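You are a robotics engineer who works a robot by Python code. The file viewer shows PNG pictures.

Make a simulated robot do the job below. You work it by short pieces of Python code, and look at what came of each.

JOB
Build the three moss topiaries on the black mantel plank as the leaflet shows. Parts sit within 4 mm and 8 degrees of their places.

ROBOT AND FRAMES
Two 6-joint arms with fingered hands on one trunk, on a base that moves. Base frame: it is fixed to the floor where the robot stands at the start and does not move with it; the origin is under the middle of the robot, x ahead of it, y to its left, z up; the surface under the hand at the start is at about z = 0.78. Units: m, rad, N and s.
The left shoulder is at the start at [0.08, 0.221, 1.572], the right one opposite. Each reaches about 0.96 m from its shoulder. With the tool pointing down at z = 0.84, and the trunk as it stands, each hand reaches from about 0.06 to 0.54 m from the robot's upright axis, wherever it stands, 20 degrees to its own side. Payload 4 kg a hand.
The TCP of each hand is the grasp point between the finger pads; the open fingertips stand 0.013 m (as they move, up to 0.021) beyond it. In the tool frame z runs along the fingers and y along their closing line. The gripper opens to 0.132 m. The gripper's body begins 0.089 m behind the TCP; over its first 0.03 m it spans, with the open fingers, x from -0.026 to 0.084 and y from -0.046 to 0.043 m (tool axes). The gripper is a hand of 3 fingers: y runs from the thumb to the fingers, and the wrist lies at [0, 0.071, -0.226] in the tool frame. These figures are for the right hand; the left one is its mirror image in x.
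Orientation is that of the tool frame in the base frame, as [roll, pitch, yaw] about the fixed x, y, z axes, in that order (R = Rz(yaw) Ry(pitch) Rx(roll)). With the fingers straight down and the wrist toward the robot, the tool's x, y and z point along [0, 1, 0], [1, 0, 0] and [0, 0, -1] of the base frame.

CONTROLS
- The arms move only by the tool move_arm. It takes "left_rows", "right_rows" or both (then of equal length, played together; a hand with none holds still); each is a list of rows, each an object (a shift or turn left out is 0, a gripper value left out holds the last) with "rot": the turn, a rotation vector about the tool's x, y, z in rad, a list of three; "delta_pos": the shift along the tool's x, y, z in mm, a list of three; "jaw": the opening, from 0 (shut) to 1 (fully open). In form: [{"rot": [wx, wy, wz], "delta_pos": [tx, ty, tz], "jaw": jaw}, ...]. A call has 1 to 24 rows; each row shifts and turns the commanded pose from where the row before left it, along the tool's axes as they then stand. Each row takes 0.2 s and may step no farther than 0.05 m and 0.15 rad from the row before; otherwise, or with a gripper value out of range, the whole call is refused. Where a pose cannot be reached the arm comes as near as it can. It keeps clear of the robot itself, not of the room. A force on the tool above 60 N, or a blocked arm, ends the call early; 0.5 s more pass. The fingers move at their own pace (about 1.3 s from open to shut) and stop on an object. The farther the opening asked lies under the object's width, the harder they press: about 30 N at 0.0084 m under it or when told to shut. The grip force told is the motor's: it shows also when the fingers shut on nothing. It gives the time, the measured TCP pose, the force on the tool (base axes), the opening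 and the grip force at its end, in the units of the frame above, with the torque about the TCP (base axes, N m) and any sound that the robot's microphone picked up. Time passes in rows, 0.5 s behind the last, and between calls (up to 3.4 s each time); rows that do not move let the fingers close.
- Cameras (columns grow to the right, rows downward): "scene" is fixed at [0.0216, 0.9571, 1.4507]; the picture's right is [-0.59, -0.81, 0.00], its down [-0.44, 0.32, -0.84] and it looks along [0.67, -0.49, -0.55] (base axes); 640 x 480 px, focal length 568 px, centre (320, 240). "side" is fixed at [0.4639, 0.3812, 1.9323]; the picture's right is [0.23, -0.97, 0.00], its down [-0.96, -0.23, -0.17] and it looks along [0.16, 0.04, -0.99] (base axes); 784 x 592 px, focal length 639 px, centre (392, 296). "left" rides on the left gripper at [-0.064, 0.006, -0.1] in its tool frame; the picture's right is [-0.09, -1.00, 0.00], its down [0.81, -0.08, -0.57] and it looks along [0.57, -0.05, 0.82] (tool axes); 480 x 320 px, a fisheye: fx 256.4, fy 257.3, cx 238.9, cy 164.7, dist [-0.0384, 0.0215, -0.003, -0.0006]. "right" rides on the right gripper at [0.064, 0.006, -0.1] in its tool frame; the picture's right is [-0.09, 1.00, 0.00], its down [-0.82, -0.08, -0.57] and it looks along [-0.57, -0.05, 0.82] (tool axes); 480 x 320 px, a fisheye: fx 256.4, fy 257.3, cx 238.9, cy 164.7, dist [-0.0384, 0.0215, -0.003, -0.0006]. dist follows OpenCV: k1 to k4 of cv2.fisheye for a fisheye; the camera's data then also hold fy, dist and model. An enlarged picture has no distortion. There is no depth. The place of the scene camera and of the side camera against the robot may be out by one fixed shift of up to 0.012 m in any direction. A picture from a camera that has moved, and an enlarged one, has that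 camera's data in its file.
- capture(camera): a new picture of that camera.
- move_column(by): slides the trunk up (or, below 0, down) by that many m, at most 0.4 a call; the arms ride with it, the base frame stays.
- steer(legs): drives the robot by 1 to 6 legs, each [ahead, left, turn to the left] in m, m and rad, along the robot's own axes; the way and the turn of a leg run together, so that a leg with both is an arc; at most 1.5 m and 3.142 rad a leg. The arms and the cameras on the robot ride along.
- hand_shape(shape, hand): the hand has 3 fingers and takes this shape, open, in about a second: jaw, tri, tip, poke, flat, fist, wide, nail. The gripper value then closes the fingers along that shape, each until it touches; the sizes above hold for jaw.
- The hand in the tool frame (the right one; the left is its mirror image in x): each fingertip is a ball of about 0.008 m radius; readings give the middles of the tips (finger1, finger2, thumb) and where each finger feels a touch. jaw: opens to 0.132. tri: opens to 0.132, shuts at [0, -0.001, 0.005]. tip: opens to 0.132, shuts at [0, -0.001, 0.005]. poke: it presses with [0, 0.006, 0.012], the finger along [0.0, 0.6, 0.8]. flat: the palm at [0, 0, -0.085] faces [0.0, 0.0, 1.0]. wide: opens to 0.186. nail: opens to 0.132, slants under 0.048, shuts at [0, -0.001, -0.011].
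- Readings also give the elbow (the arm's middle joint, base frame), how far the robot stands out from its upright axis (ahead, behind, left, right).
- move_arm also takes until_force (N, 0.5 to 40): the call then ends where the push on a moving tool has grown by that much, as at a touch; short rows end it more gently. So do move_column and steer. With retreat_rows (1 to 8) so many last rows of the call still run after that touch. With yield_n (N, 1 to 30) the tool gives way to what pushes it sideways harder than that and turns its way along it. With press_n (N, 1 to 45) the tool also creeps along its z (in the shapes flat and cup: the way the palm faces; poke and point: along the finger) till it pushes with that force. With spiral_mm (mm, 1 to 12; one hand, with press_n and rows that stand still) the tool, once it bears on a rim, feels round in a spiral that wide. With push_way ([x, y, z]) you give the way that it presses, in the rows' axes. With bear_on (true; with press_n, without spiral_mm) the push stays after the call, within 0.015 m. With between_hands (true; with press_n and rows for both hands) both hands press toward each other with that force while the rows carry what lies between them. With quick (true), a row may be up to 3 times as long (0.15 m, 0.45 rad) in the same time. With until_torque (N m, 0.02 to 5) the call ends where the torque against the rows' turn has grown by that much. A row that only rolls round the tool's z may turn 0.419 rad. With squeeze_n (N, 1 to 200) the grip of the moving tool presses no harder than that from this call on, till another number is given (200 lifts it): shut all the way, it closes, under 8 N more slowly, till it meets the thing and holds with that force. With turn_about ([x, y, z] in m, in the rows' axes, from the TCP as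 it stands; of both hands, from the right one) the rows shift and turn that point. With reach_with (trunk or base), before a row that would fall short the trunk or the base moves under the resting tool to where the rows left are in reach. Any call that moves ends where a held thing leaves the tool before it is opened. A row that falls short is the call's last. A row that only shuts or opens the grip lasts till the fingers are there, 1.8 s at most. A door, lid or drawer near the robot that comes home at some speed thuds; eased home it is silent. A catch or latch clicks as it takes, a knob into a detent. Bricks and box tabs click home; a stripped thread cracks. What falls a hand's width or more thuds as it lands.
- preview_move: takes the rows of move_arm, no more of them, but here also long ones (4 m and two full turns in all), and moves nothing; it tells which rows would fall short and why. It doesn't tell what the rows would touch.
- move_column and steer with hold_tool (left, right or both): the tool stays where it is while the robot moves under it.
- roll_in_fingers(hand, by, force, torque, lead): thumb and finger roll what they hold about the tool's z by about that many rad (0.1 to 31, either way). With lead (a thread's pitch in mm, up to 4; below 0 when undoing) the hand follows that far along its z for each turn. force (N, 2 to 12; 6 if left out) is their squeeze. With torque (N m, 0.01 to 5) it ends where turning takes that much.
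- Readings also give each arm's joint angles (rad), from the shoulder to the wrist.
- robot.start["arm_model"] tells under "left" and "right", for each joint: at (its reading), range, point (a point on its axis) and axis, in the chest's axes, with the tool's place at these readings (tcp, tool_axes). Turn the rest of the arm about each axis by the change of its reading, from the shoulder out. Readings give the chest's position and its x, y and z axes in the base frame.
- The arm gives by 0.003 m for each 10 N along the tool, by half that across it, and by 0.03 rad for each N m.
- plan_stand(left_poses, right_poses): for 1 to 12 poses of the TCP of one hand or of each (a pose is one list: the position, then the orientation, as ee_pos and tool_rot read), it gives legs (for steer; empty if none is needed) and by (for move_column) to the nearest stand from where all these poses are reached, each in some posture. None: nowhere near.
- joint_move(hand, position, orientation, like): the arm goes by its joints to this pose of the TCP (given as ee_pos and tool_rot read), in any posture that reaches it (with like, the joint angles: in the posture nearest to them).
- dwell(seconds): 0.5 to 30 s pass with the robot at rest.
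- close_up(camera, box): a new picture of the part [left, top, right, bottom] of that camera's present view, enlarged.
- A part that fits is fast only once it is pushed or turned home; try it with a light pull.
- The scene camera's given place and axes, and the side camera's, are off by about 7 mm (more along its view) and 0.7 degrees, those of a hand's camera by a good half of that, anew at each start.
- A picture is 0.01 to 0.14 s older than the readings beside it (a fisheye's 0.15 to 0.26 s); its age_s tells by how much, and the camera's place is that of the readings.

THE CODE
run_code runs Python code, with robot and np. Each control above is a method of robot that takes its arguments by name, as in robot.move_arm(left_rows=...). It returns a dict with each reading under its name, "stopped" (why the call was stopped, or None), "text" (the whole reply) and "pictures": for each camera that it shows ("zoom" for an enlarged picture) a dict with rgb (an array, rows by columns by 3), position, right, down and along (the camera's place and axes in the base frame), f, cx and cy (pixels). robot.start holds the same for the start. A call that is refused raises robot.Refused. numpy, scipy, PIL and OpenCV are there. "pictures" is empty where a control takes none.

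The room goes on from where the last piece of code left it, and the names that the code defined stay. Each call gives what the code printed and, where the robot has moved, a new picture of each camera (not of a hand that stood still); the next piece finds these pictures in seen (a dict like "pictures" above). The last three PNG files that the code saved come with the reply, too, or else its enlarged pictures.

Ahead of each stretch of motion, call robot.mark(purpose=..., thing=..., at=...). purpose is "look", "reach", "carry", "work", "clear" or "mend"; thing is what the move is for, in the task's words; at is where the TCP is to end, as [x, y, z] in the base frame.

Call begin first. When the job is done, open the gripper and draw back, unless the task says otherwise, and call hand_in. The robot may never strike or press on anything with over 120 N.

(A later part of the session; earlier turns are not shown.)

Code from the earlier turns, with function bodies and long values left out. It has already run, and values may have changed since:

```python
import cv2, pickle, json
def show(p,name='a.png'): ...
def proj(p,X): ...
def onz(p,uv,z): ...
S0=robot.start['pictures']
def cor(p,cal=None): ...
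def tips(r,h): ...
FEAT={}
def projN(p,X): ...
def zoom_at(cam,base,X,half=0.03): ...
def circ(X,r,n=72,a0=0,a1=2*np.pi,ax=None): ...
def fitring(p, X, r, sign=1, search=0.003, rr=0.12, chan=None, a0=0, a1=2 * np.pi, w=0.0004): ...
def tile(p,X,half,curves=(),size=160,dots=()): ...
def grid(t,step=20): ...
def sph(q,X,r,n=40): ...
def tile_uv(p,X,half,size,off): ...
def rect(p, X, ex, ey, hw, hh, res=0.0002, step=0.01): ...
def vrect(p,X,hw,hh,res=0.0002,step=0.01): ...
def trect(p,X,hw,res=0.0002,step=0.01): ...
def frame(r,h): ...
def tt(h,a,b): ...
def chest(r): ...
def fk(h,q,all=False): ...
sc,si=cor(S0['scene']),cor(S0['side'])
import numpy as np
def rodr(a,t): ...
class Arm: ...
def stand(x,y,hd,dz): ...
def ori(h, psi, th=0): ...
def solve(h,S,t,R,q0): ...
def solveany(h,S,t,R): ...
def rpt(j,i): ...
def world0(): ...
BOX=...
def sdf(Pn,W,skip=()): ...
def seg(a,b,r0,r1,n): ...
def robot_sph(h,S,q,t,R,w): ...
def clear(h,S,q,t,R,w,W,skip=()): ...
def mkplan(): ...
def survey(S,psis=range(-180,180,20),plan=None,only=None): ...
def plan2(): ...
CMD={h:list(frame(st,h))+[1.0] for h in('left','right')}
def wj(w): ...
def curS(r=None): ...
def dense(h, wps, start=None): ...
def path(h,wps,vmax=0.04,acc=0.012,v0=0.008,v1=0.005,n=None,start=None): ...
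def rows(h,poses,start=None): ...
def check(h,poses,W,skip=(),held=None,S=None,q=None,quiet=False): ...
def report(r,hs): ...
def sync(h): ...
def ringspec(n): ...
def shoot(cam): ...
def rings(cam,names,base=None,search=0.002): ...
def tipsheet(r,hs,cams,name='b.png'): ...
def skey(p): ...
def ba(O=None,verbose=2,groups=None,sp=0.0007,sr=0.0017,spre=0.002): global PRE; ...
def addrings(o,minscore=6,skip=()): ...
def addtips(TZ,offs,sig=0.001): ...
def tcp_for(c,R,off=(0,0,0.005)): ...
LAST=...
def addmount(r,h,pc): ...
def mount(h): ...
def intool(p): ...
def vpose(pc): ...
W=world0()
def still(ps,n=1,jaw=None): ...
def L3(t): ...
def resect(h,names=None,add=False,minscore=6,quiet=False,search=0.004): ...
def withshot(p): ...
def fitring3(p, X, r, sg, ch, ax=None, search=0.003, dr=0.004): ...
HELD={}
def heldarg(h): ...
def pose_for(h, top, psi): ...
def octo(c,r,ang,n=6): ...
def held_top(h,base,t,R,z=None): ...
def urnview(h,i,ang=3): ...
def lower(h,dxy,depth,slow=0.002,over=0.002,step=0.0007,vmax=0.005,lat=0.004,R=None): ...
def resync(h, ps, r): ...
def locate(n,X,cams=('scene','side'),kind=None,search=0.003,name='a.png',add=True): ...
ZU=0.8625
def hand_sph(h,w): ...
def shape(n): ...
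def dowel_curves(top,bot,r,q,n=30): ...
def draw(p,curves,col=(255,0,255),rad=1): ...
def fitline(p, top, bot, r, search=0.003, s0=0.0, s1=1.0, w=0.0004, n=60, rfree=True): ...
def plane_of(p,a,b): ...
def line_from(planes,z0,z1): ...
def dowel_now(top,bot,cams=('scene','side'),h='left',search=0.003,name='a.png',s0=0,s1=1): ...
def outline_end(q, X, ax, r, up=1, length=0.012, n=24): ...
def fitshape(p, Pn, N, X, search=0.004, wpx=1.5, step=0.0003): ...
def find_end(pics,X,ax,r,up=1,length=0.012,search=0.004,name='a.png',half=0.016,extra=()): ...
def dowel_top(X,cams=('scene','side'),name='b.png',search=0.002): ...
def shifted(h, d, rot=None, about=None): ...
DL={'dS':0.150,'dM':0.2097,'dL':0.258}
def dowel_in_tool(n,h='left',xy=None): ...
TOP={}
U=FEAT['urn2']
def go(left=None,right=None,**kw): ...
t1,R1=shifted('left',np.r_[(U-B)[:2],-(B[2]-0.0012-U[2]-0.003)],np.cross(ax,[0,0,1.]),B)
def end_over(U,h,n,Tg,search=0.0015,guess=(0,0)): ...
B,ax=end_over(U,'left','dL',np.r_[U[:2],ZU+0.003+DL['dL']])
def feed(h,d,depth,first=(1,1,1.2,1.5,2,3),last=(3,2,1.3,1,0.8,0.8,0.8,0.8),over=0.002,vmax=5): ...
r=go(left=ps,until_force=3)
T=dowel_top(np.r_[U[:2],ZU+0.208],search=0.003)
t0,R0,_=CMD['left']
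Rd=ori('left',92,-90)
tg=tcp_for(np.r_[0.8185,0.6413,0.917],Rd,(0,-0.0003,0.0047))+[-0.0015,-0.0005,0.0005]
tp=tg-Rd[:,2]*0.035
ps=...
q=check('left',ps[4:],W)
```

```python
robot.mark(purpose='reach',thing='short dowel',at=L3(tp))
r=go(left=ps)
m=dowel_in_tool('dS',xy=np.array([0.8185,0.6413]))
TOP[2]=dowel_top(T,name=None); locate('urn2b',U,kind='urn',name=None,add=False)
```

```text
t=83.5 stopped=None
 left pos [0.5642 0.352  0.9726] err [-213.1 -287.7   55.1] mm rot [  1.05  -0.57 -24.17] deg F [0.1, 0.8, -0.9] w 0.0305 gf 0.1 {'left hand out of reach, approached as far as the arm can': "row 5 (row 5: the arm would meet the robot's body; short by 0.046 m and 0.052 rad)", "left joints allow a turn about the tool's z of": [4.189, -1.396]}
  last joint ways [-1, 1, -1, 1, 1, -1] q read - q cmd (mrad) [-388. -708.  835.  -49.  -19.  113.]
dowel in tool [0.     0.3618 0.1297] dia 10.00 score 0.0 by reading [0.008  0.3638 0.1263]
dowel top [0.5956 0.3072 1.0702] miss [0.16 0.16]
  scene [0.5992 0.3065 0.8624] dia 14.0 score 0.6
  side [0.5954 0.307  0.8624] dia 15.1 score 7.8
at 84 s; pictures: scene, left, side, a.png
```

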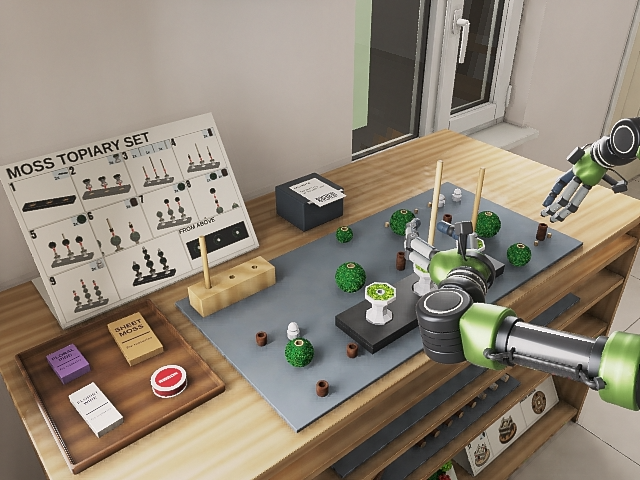

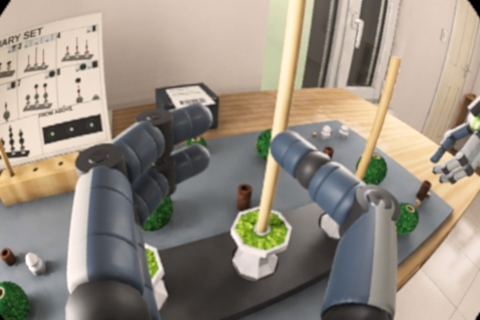

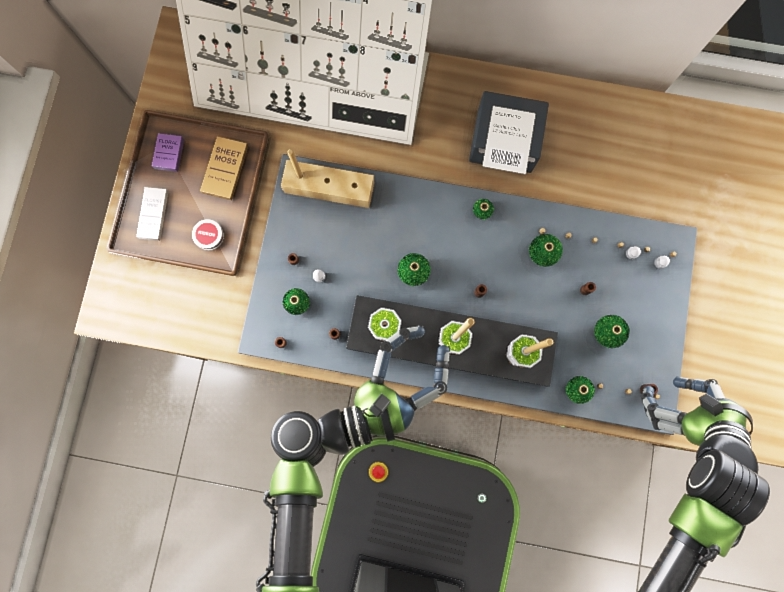

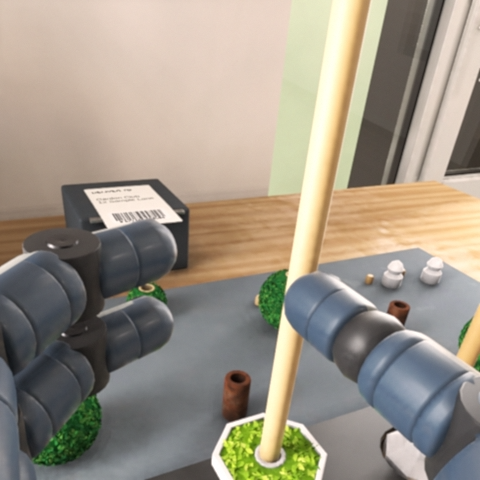

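```python
print(LAST['text'][-900:]); print(LAST['left_joint angles'],LAST['left_elbow'])
ps_old=ps
t,R=frame(LAST,'left')
d=[np.linalg.norm(p[0]-t) for p in ps_old]; k=int(np.argmin(d)); print(k,d[k],ps_old[k][0],t)
CMD['left']=[t-np.array([0.0005,0,0]),R,wj(0.03)]
def pv(h,ps):
    s=robot.preview_move(**{h+'_rows':rows(h,ps)})['text']; ok=s.startswith('every row is in reach')
    if not ok: print('PREVIEW:',s[:500])
    return ok
for mid,psi in(([0.64,0.42,0.97],72),([0.66,0.43,0.97],72),([0.63,0.40,0.975],68)):
    ps=path('left',[(np.array(mid),ori('left',psi,-90),None,0.05),(tp-Rd[:,2]*0.03,Rd,wj(0.028),0.03),(tp,Rd)],vmax=0.045,v1=0.003)
    check('left',ps,W); print(mid,pv('left',ps))
```

```text
12, 0.4298, 1.0985]
left hand out of reach, approached as far as the arm can: row 5 (row 5: the arm would meet the robot's body; short by 0.046 m and 0.052 rad)
right_ee_pos: [0.5917, -0.0474, 0.865]
right_tool_rot: [3.141, 0.5, -2.445]
right_ft_force: [0.3, -0.6, -0.1]
right_torque: [-0.01, -0.01, -0.04]
right_grip_width: 0.0349
right_grip_force: 0.1
right_shape: jaw
right_fingertips: [[0.0123, 0.0266, 0.0051], [-0.012, 0.0262, 0.0054], [-0.0002, -0.0263, 0.0045]]
right_joint angles: [0.34, -0.328, 0.0, 1.977, -0.007, -0.817, -2.424]
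right_elbow: [0.1375, 0.0534, 1.0732]
left joints allow a turn about the tool's z of: [4.189, -1.396]
trunk travel left (down, up): [-0.695, 0.145]
robot x, y, heading: [0.1375, 0.2427, -0.001]
stands out: [0.489, 0.29, 0.316, 0.382]
chest position: [0.1412, 0.2447, 1.4426]
chest axes: [[1.0, -0.0026, -0.0008], [0.0026, 1.0, 0.0002], [0.0008, -0.0002, 1.0]]
[0.236, -0.522, 0.0, 1.829, 1.632, -1.325, -0.29] [0.0712, 0.4298, 1.0985]
3 0.004417251294600982 [0.5652 0.3561 0.9713] [0.5642 0.352  0.9726]
left n=12 ikerr 0.0000 margin 0.59(J6@4) dq 0.12 clear 26mm dL@0  q [ 0.62  0.18  0.    1.    1.68 -1.31 -0.4 ]
PREVIEW: left hand would fall short: row 1, 2, 3, 4, 5, 6, 7, 8, 9 (row 1: the arm would meet the robot's body; short by 0.012 m and 0.017 rad; another posture of the arm reaches the last pose; with reach_with the robot looks for a place from which the rows are in reach)
left fingertips at the last pose, as now bent (base frame): [[0.78, 0.664, 0.928], [0.78, 0.665, 0.904], [0.781, 0.618, 0.916]]
[0.64, 0.42, 0.97] False
left n=12 ikerr 0.0000 margin 0.59(J6@4) dq 0.11 clear 26mm dL@0  q [ 0.62  0.18  0.    1.    1.68 -1.31 -0.4 ]
PREVIEW: left hand would fall short: row 1, 2, 3, 4, 5, 6, 7, 8, 9 (row 1: the arm would meet the robot's body; short by 0.012 m and 0.0 rad; another posture of the arm reaches the last pose; with reach_with the robot looks for a place from which the rows are in reach)
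left fingertips at the last pose, as now bent (base frame): [[0.781, 0.664, 0.928], [0.781, 0.665, 0.904], [0.781, 0.618, 0.916]]
[0.66, 0.43, 0.97] False
left n=12 ikerr 0.0000 margin 0.55(J6@4) dq 0.11 clear 25mm dL@0  q [ 0.62  0.18  0.    1.    1.68 -1.31 -0.4 ]
PREVIEW: left hand would fall short: row 1, 2, 3, 4, 5, 6, 7, 8, 9 (row 1: the arm would meet the robot's body; short by 0.012 m and 0.0 rad; another posture of the arm reaches the last pose; with reach_with the robot looks for a place from which the rows are in reach)
left fingertips at the last pose, as now bent (base frame): [[0.78, 0.664, 0.927], [0.78, 0.665, 0.903], [0.781, 0.618, 0.916]]
[0.63, 0.4, 0.975] False
at 84 s; pictures: scene, side
```

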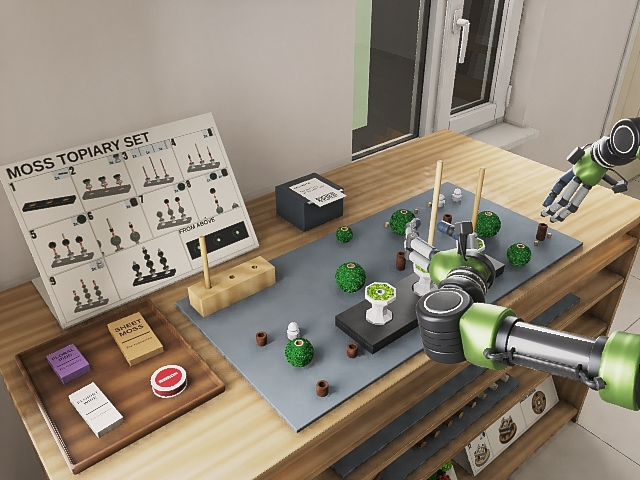

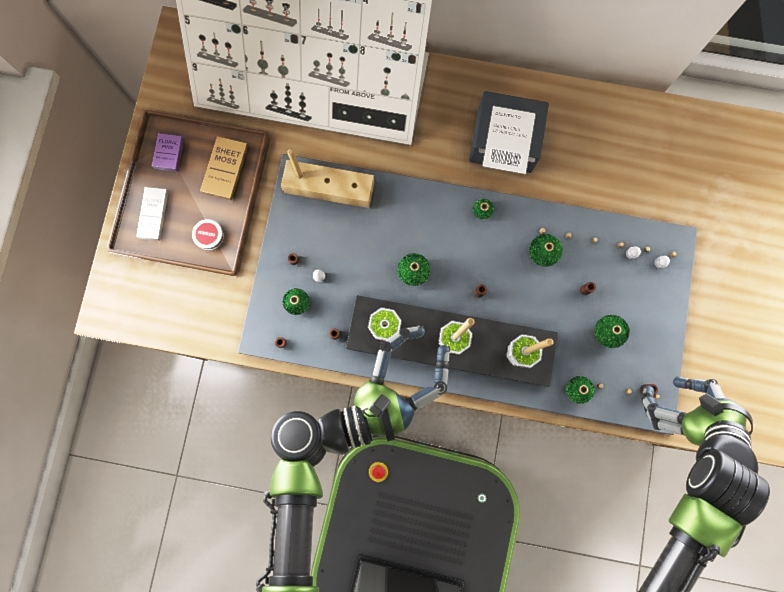

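```python
t0,R0,_=CMD['left']
for az,Ld in((10,0.09),(5,0.08),(0,0.08)):
    a=np.radians(az); mid=t0+np.array([np.cos(a),np.sin(a),0])*Ld
    ps=path('left',[(mid,R0,None,0.05),(tp-Rd[:,2]*0.03,Rd,wj(0.028),0.03),(tp,Rd)],vmax=0.045,v1=0.003)
    check('left',ps,W); ok=pv('left',ps); print(az,ok)
    if ok: break
```

```text
left n=13 ikerr 0.0000 margin 0.63(J6@6) dq 0.10 clear 14mm dL@1  q [ 0.62  0.18  0.    1.    1.68 -1.31 -0.4 ]
10 True
at 84 s; pictures: scene, side
```

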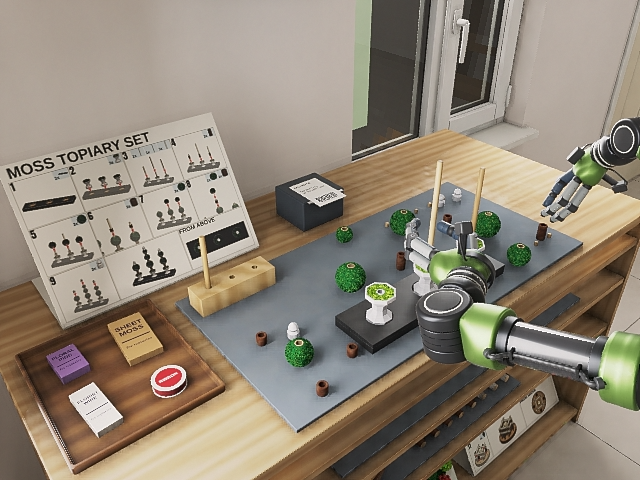

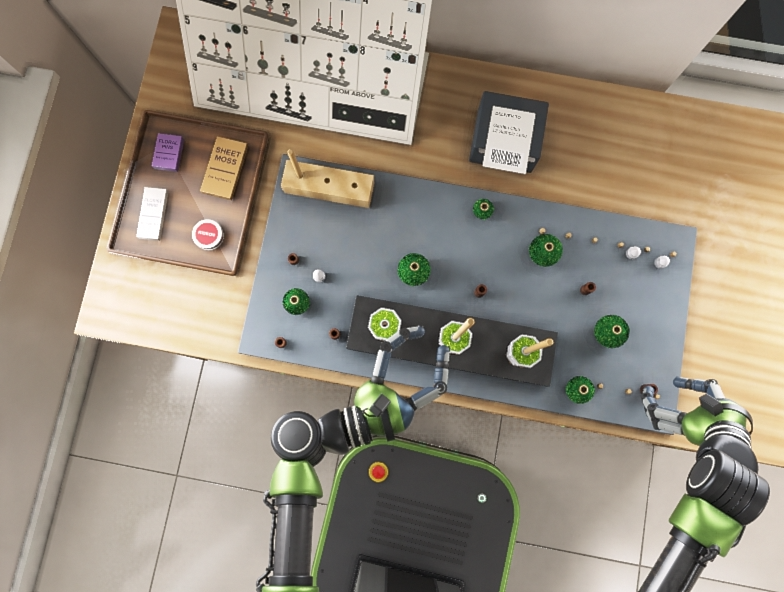

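```python
_go2=go
def go(left=None,right=None,**kw):
    for h,p_ in(('left',left),('right',right)):
        if p_ and not pv(h,p_): raise RuntimeError('not in reach')
    r=_go2(left,right,**kw)
    for k in r:
        if 'out of reach' in k: raise RuntimeError(k+str(r[k]))
    return r
robot.mark(purpose='reach',thing='short dowel',at=L3(tp))
r=go(left=ps)
m=dowel_in_tool('dS',xy=np.array([0.8185,0.6413]))
TOP[2]=dowel_top(T,name=None)
```

```text
t=87.3 stopped=None
 left pos [0.7767 0.6417 0.9164] err [-0.6  2.  -1.1] mm rot [-0.16  0.01  0.35] deg F [-0.3, 0.0, -0.1] w 0.0272 gf 0.0 {"left joints allow a turn about the tool's z of": [2.443, -1.571]}
  last joint ways [-1, 1, -1, 1, 1, -1] q read - q cmd (mrad) [ 10. -14.  23.   0.  -6.   6.]
dowel in tool [ 0.     -0.0036  0.0417] dia 9.73 score 5.6 by reading [-0.     -0.0021  0.0417]
dowel top [0.5956 0.3071 1.0702] miss [0.16 0.16]
at 87 s; pictures: scene, left, side, a.png
```

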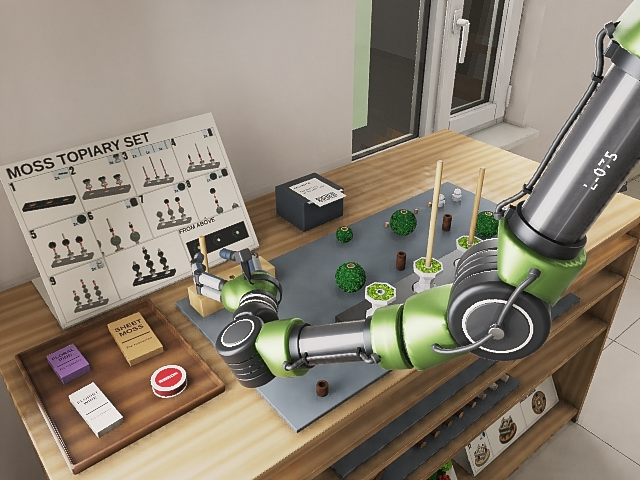

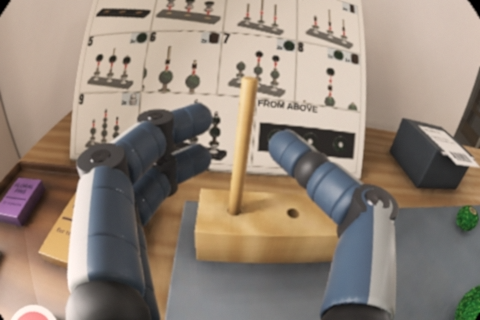

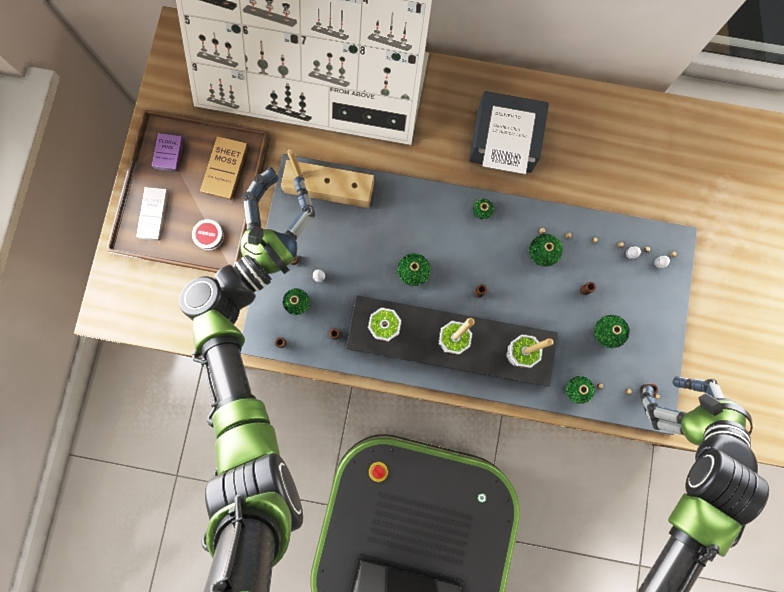

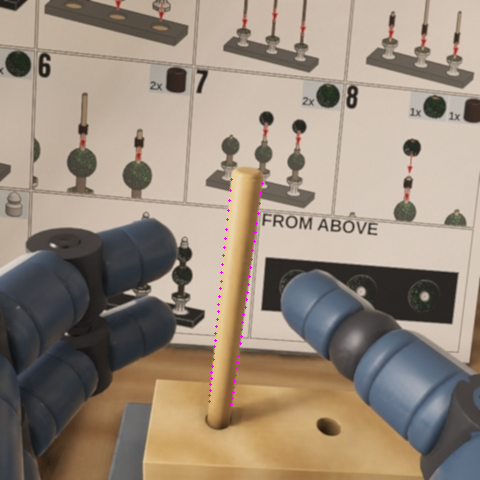

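```python
t0,R0,_=CMD['left']; tg2=t0+R0@[0,-0.0034,0.0372]
ps=still(path('left',[(tg2,R0)],vmax=0.02,acc=0.006,v1=0.003),1,0.0)
check('left',ps[:-1],W,('dS',))
robot.mark(purpose='reach',thing='short dowel',at=L3(tg2))
r=go(left=ps,squeeze_n=8)
a,b=dowel_now(FEAT['dS']-[0,0,0.003],np.r_[FEAT['dS'][:2],0.835])
t0,R0,_=CMD['left']; t,R=frame(LAST,'left')
HELD['left']=dict(n='dS',top=R.T@(a+[0,0,0.003]-t),ax=R.T@((a-b)/np.linalg.norm(a-b)),th=-90); print(HELD['left'])
U=FEAT['urn1']
for psi in (75,85,95,105):
    t1,R1=pose_for('left',np.r_[U[:2],ZU+0.008+DL['dS']],psi)
    ps=path('left',[(t0+[0,0,0.085],None,None,0.03),(t1+[0,0,0.022],R1,None,0.02),(t1,R1)],vmax=0.04,acc=0.005,v0=0.004,v1=0.002); ps=still(ps,1)
    full=ps+[(t1-[0,0,0.03],R1,0),(t1-[0,0,0.06],R1,0)]
    check('left',full,W,('dS','rack','mat','table')); print(psi,pv('left',full))
```

```text
left n=5 ikerr 0.0000 margin 0.71(J6@0) dq 0.05 clear 15mm tray@3  q [ 0.57  0.28  0.    0.86  1.71 -1.26 -0.45]
t=90.1 stopped=None
 left pos [0.8151 0.6399 0.9169] err [ 0.5  2.3 -0.6] mm rot [-0.16  0.01  0.35] deg F [0.4, 0.8, -0.3] w 0.0057 gf 8.2 {'left_mean force': [-0.11, 0.16, -0.09], 'left_touch': [[-0.0118, 0.0042, 0.0035], [0.012, 0.0034, 0.0043], [0.0, -0.007, 0.0036]], 'right_mean force': [0.15, 0.02, 0.0], "left joints allow a turn about the tool's z of": [3.84, -1.571]}
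  last joint ways [-1, 1, -1, 1, 1, -1] q read - q cmd (mrad) [ 6. -9. 14.  2. -4.  4.]
  scene [-0.72  0.2   4.17]
  side [ 0.87 -1.18  4.76]
line [0.8172 0.6412 0.935 ] [0.8202 0.6409 0.835 ] tilt deg [-1.7116  0.1325]
{'n': 'dS', 'top': array([-0.0211,  0.0011,  0.0021]), 'ax': array([-0.9995,  0.0008, -0.0301]), 'th': -90}
left n=21 ikerr 0.0000 margin 0.56(J6@20) dq 0.11 clear 21mm tray@0  q [ 0.49 -0.44  0.    1.7   1.58 -1.45 -0.29]
PREVIEW: left hand would fall short: row 14, 15, 16 (row 14: the arm would meet the robot's body; short by 0.021 m and 0.017 rad; the last pose is in reach with the trunk moved by 0.05 m; with reach_with the robot looks for a place from which the rows are in reach)
left fingertips at the last pose, as now bent (base frame): [[0.594, 0.437, 0.95], [0.593, 0.437, 0.926], [0.587, 0.416, 0.938]]
75 False
left n=21 ikerr 0.0000 margin 0.55(J4@14) dq 0.11 clear 21mm tray@0  q [ 0.34 -0.51  0.    1.74  1.71 -1.14 -0.34]
PREVIEW: left hand would fall short: row 12, 13, 14, 15, 16 (row 12: the arm would meet the robot's body; short by 0.005 m and 0.0 rad; the last pose is in reach with the trunk moved by 0.1 m; with reach_with the robot looks for a place from which the rows are in reach)
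left fingertips at the last pose, as now bent (base frame): [[0.592, 0.438, 0.95], [0.592, 0.438, 0.926], [0.589, 0.416, 0.938]]
85 False
left n=21 ikerr 0.0000 margin 0.52(J2@15) dq 0.12 clear 21mm tray@0  q [ 0.09 -0.56  0.    1.77  1.94 -0.76 -0.49]
PREVIEW: left hand would fall short: row 12, 13, 14, 15, 16 (row 12: the arm would meet the robot's body; short by 0.028 m and 0.0 rad; another posture of the arm reaches the last pose; with reach_with the robot looks for a place from which the rows are in reach)
left fingertips at the last pose, as now bent (base frame): [[0.591, 0.438, 0.95], [0.59, 0.438, 0.926], [0.592, 0.416, 0.938]]
95 False
left n=21 ikerr 0.0000 margin 0.31(J5@20) dq 0.18 clear 21mm tray@0  q [-0.21 -0.57  0.    1.77  2.55 -0.41 -1.  ]
105 True
at 90 s; pictures: scene, left, side, a.png
```

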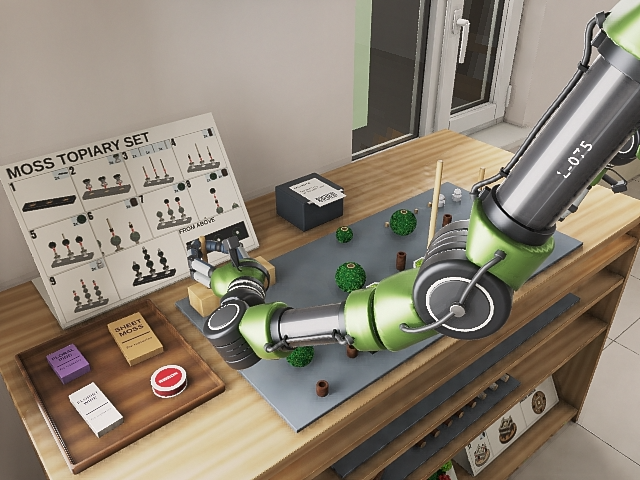

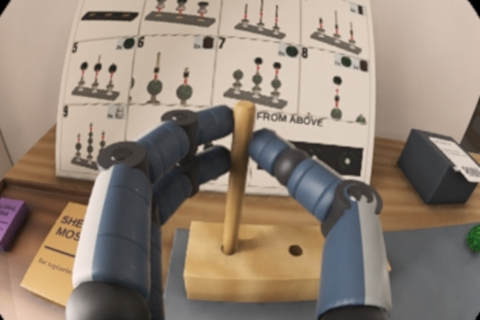

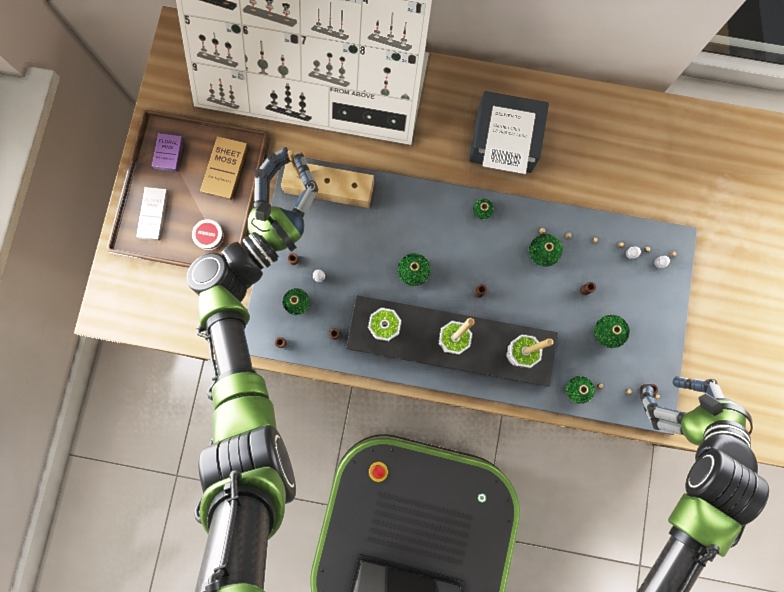

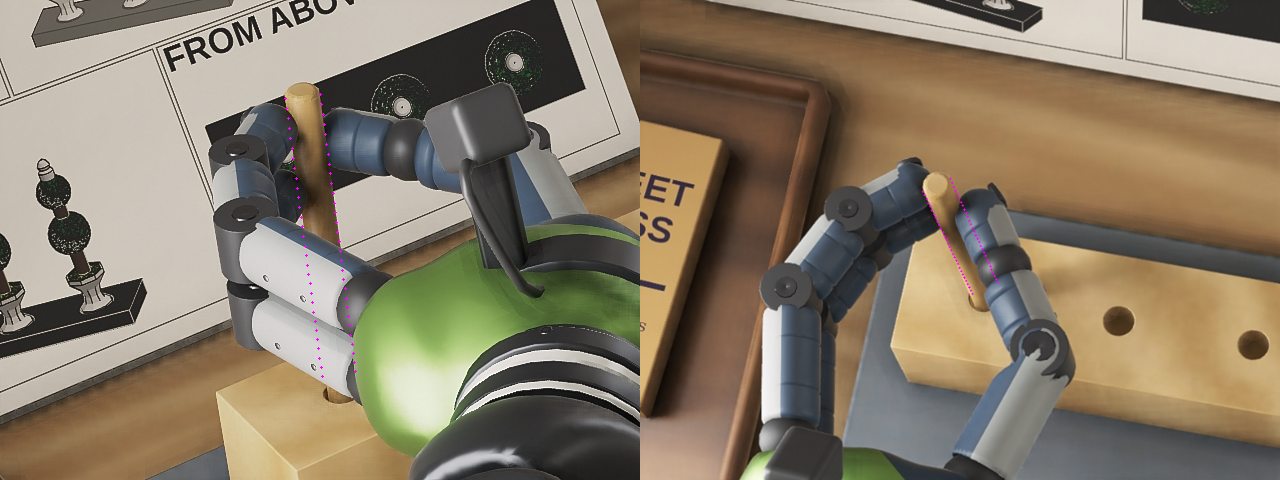

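```python
T=dowel_top(FEAT['dS'],search=0.002); b=np.array([0.8185,0.6413,0.82])
HELD['left']=dict(n='dS',top=R.T@(T-t),ax=R.T@((T-b)/np.linalg.norm(T-b)),th=-90); print(HELD['left'])
good=None
for psi in (68,62,55):
    t1,R1=pose_for('left',np.r_[U[:2],ZU+0.008+DL['dS']],psi)
    ps=path('left',[(t0+[0,0,0.075],None,None,0.03),(t1+[0,0,0.015],R1,None,0.015),(t1,R1)],vmax=0.04,acc=0.005,v0=0.004,v1=0.002); ps=still(ps,1)
    full=ps+[(t1-[0,0,0.03],R1,0),(t1-[0,0,0.06],R1,0)]
    check('left',ps,W,('dS','rack','mat','table'),heldarg('left')); check('left',full,W,('dS','rack','mat','table')); ok=pv('left',full); print(psi,ok)
    if ok and good is None: good=(psi,ps,t1)
```

```text
dowel top [0.8174 0.6412 0.9384] miss [0.05 0.05]
{'n': 'dS', 'top': array([-0.0215,  0.0011,  0.0023]), 'ax': array([-0.9999, -0.0032, -0.0097]), 'th': -90}
left n=18 ikerr 0.0000 margin 0.38(J6@16) dq 0.10 clear 21mm tray@0 held 8mm urnA@16 q [ 0.55 -0.42  0.    1.85  1.56 -1.63 -0.12]
left n=20 ikerr 0.0000 margin 0.38(J6@16) dq 0.11 clear 21mm tray@0  q [ 0.55 -0.37  0.    1.64  1.55 -1.62 -0.29]
PREVIEW: left hand would fall short: row 15, 16 (row 15: the arm would meet the robot's body; short by 0.004 m and 0.0 rad; another posture of the arm reaches the last pose; with reach_with the robot looks for a place from which the rows are in reach)
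left fingertips at the last pose, as now bent (base frame): [[0.595, 0.436, 0.949], [0.595, 0.436, 0.925], [0.586, 0.416, 0.938]]
68 False
left n=18 ikerr 0.0000 margin 0.25(J6@15) dq 0.10 clear 21mm tray@0 held 8mm urnA@16 q [ 0.58 -0.35  0.    1.81  1.54 -1.76 -0.1 ]
left n=20 ikerr 0.0000 margin 0.25(J6@15) dq 0.11 clear 21mm tray@0  q [ 0.58 -0.31  0.    1.59  1.51 -1.75 -0.28]
62 True
left n=18 ikerr 0.0000 margin 0.11(J6@15) dq 0.10 clear 21mm tray@0 held 8mm urnA@16 q [ 0.6  -0.28  0.    1.76  1.53 -1.9  -0.09]
left n=20 ikerr 0.0000 margin 0.11(J6@15) dq 0.11 clear 21mm tray@0  q [ 0.6  -0.23  0.    1.53  1.47 -1.89 -0.27]
55 True
at 90 s; pictures: scene, side, b.png
```

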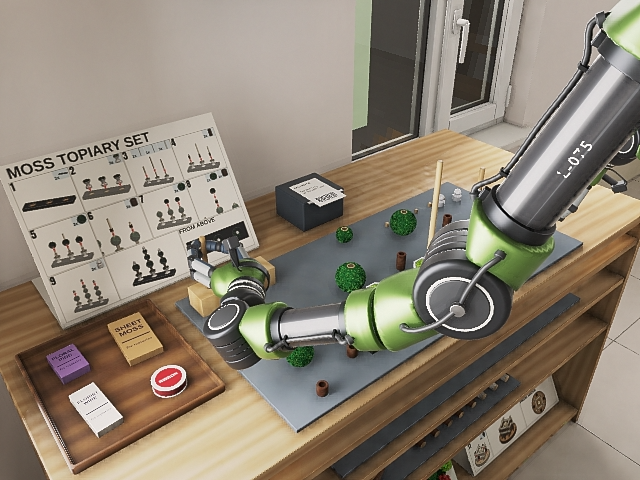

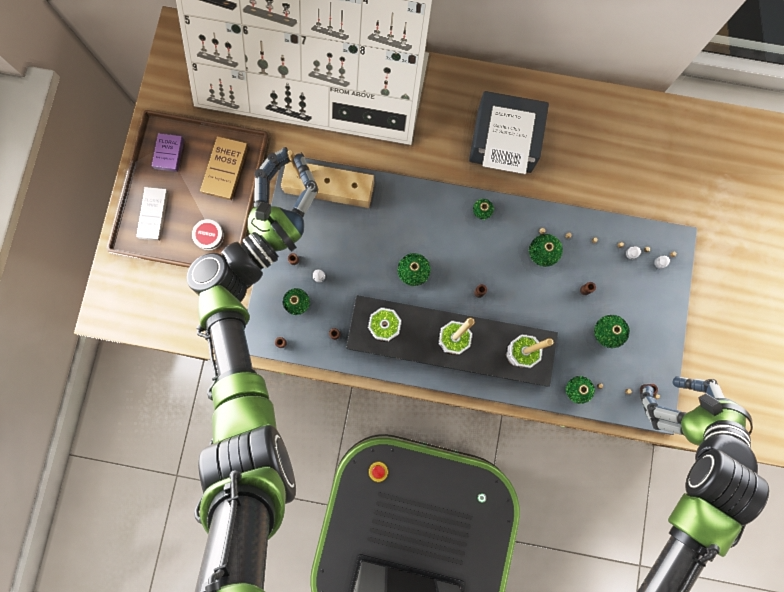

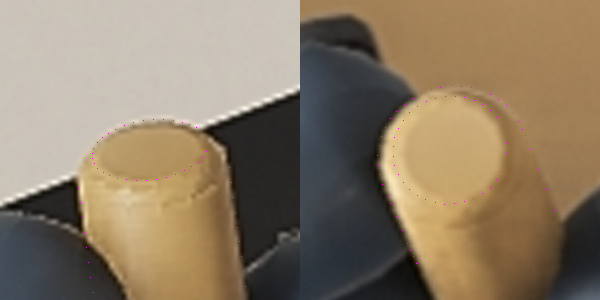

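```python
psi,ps,t1=good
robot.mark(purpose='carry',thing='short dowel',at=L3(t1))
r=go(left=ps); print(r.get('left_touch'))
t,R=frame(LAST,'left'); g=HELD['left']; top=t+R@g['top']
T=dowel_top(top,search=0.004)
base,t,R=resect('left',add=True)
pS=zoom_at('side',S0['side'],U+[0,0,0.01],0.03); pL=withshot(zoom_at('left',base,U+[0,0,0.01],0.03)); pC=zoom_at('scene',S0['scene'],U+[0,0,0.01],0.03)
show(np.hstack([tile(p,U+[0,0,0.008],0.018,[circ(U,0.0075,60)],400) for p in(pS,pL,pC)]),'a.png')
```

```text
t=94.4 stopped=None
 left pos [0.5853 0.429  0.9983] err [-1.   1.3 -0.7] mm rot [-0.03 -0.14  0.03] deg F [-0.7, -0.7, 0.0] w 0.0061 gf 8.3 {'left_touch': [[-0.0122, 0.0045, 0.0041], [0.0108, 0.0035, 0.0042], [0.0003, -0.0064, 0.0042]], "left joints allow a turn about the tool's z of": [0.524, -1.222]}
  last joint ways [-1, -1, -1, -1, -1, -1] q read - q cmd (mrad) [ 9. -6.  1.  0. -8. -8.]
[[-0.0122, 0.0045, 0.0041], [0.0108, 0.0035, 0.0042], [0.0003, -0.0064, 0.0042]]
dowel top [0.5878 0.4261 1.0197] miss [0.08 0.08]
left resect ['bigA', 'slvA', 'urn1'] cost 12.3 corr [ 2.9 -2.5 -2.3] tcp [0.5846 0.4278 0.999 ] vs cmd [-1.7  0.1 -0. ] [-0.02 -0.2   0.09]
at 94 s; pictures: scene, left, side, b.png, a.png
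```

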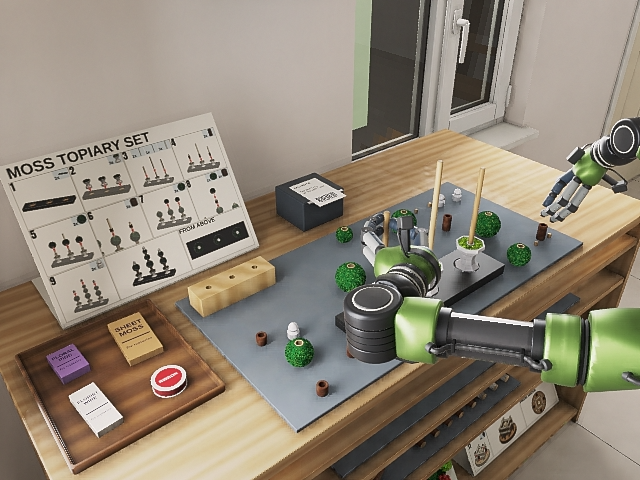

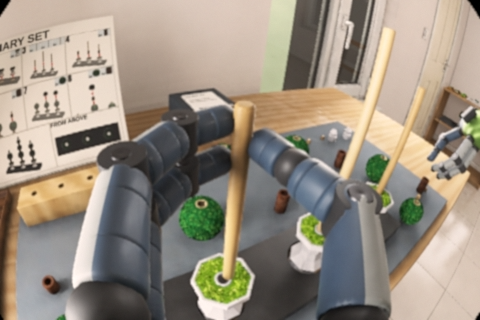

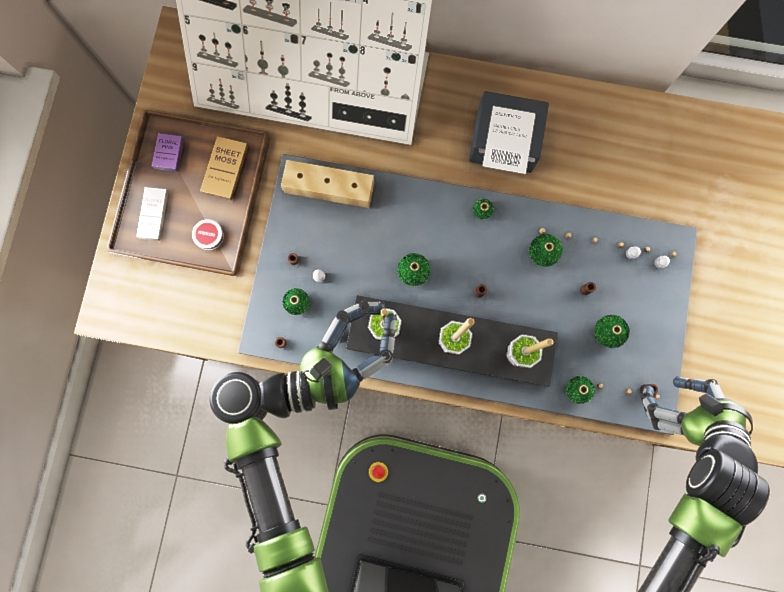

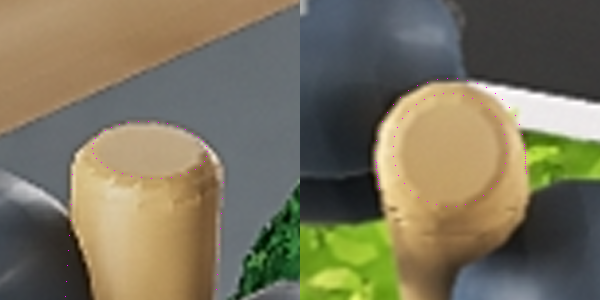

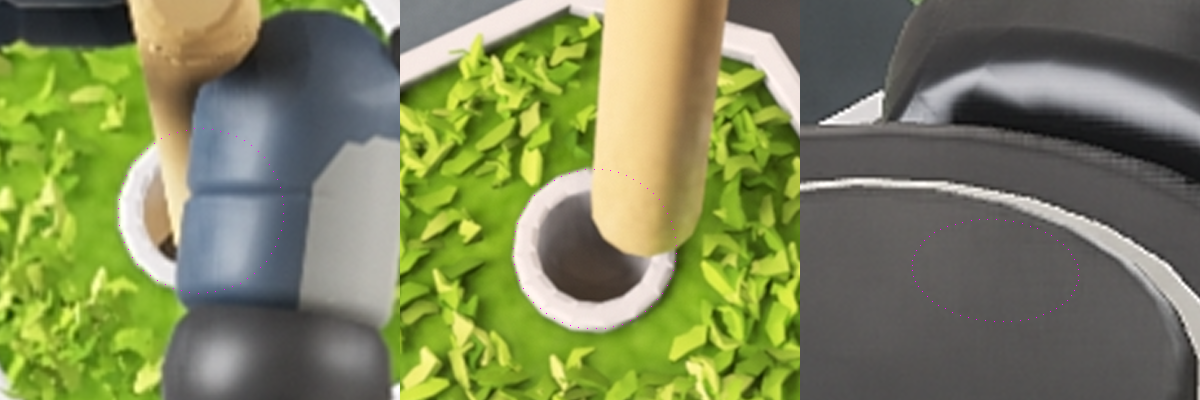

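```python
def end_hand(U,h,n,T,guess=(0,0),search=0.0015):
    zb=T[2]-DL[n]+0.0012; base,t,R=resect(h,quiet=True)
    p=withshot(zoom_at(h,base,U+[0,0,0.005],0.025)); q=cor(p); X=np.r_[U[:2]+guess,zb]
    Pn,N=outline_end(q,X,[0,0,1.],0.005,1,0.016,32); uv,s=fitshape(p,Pn,N,X,search,step=0.0002); Y=onz(q,uv,zb)
    Uf,rf,s2,_=fitring(p,U,0.0075,1,search=0.001,rr=0.01,chan=[0,0,1])
    t_=tile(p,Y,0.016,[],400); sc_=400/(2*0.016/((Y-q['position'])@q['along'])*q['f'])
    for C in [Pn-X+Y,circ(Uf,0.0075,40)]:
        for a in (projN(q,C)-proj(q,Y))*sc_+199.5: cv2.circle(t_,(int(round(a[0])),int(round(a[1]))),1,(255,0,255),-1)
    show(t_,'a.png'); B=Y-(Uf-U); ax=(T-B)/np.linalg.norm(T-B); print('end minus bore',np.round((B-U)*1000,2),'ring',np.round((Uf-U)*1000,2),'scores %.1f %.1f'%(s,s2),'tilt',np.degrees(ax[:2])); return B,ax
zb=T[2]-DL['dS']+0.0012; g0=onz(cor(pL),tile_uv(pL,U+[0,0,0.008],0.018,400,(46,6)),zb)
B,ax=end_hand(U,'left','dS',T,(g0-U)[:2],0.001)
if np.linalg.norm((B-g0)[:2])<0.001:
    t1,R1=shifted('left',np.r_[(U-B)[:2],-(B[2]-0.0012-U[2]-0.003)],np.cross(ax,[0,0,1.]),B)
    ps=path('left',[(t1,R1)],vmax=0.003,acc=0.002,v0=0.002,v1=0.001)
    robot.mark(purpose='carry',thing='short dowel',at=L3(t1))
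    r=go(left=still(ps,1))
    T=dowel_top(np.r_[U[:2],ZU+0.003+DL['dS']],name=None,search=0.003); B,ax=end_hand(U,'left','dS',T)
```

```text
end minus bore [-2.08 -3.69  8.5 ] ring [-0.05  0.19  0.  ] scores 9.6 8.9 tilt [0.3187 0.8547]
t=95.2 stopped=None
 left pos [0.5859 0.4308 0.9941] err [-1.7  1.3 -0.7] mm rot [-0.56 -0.06  0.04] deg F [1.0, -0.6, 0.3] w 0.0061 gf 8.2 {'left_touch': [[-0.0121, 0.0037, 0.0036], [0.0106, 0.0035, 0.004], [-0.0002, -0.0056, 0.0036]], "left joints allow a turn about the tool's z of": [0.698, -1.396]}
  last joint ways [0, 1, -1, -1, 0, -1] q read - q cmd (mrad) [ 11. -11.   6.   8. -10.  -6.]
dowel top [0.5891 0.4277 1.0161] miss [0.11 0.11]
end minus bore [ 0.08 -1.35  4.87] ring [0.02 0.13 0.  ] scores 10.0 8.3 tilt [-0.042   0.5816]
at 95 s; pictures: scene, left, side, a.png
```

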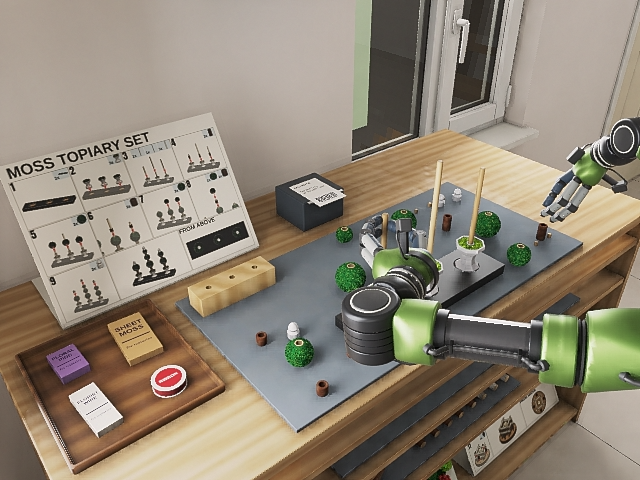

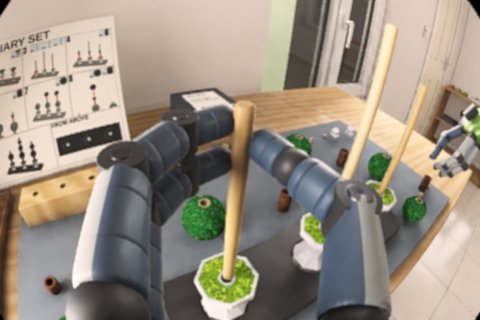

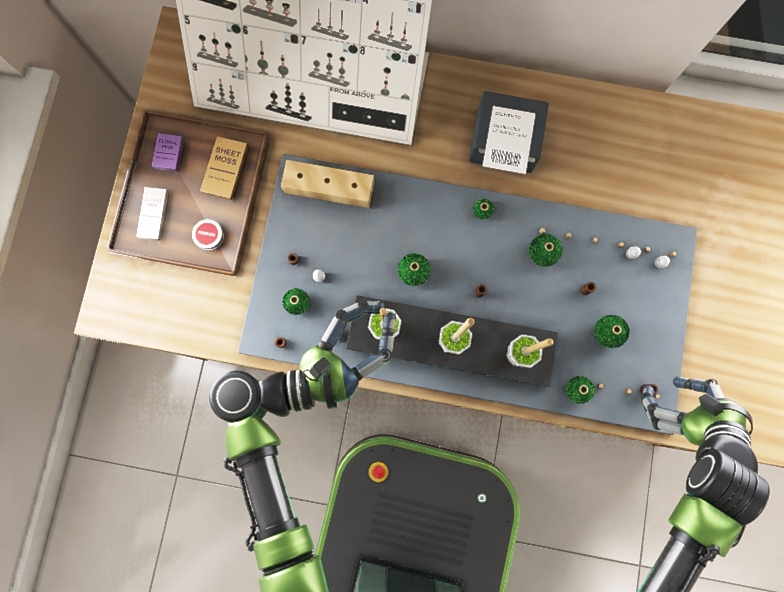

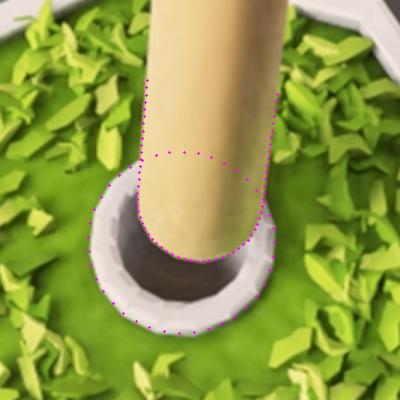

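```python
t1,R1=shifted('left',np.r_[(U-B)[:2],0],0.6*np.cross(ax,[0,0,1.]),B)
t0,R0,j=CMD['left']; d=(t1-t0)[:2]
ps=feed('left',d,0.0537,first=(0.5,0.7,1,1.2,1.5,2,3)); ps=[(p[0],R1,p[2]) for p in ps]; print(len(ps))
robot.mark(purpose='carry',thing='short dowel',at=L3(ps[-1][0]))
r=go(left=ps,until_force=3); resync('left',ps,r)
t,R=frame(LAST,'left'); T=dowel_top(t+R@HELD['left']['top'],search=0.003); print('above urn',T[2]-ZU,(T-U)[:2]*1000)
```

```text
23
t=100.5 stopped=stopped in row 23 (left hand): the force on the tool changed by as much as was asked; the commanded pose now lies on the row's line, as far along as the tool got
 left pos [0.5881 0.4311 0.9404] err [0.5 1.1 1.3] mm rot [-0.23  0.07  0.09] deg F [-0.2, 0.1, 0.3] w 0.0066 gf 7.4 {'left_touch': [[-0.0128, 0.0051, 0.0038], [0.0105, 0.0031, 0.0035], [-0.0002, -0.0046, 0.0036]], "left joints allow a turn about the tool's z of": [0.873, -1.745], 'stopped in row 23 (left hand)': "the force on the tool changed by as much as was asked; the commanded pose now lies on the row's line, as far along as the tool got"}
  last joint ways [0, 1, -1, -1, 1, -1] q read - q cmd (mrad) [  7. -10.  15.   3.  -7.   6.]
dowel top [0.5911 0.429  0.9623] miss [0.06 0.06]
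above urn 0.09981704969446525 [1.9654 1.4062]
at 101 s; pictures: scene, left, side, b.png
```

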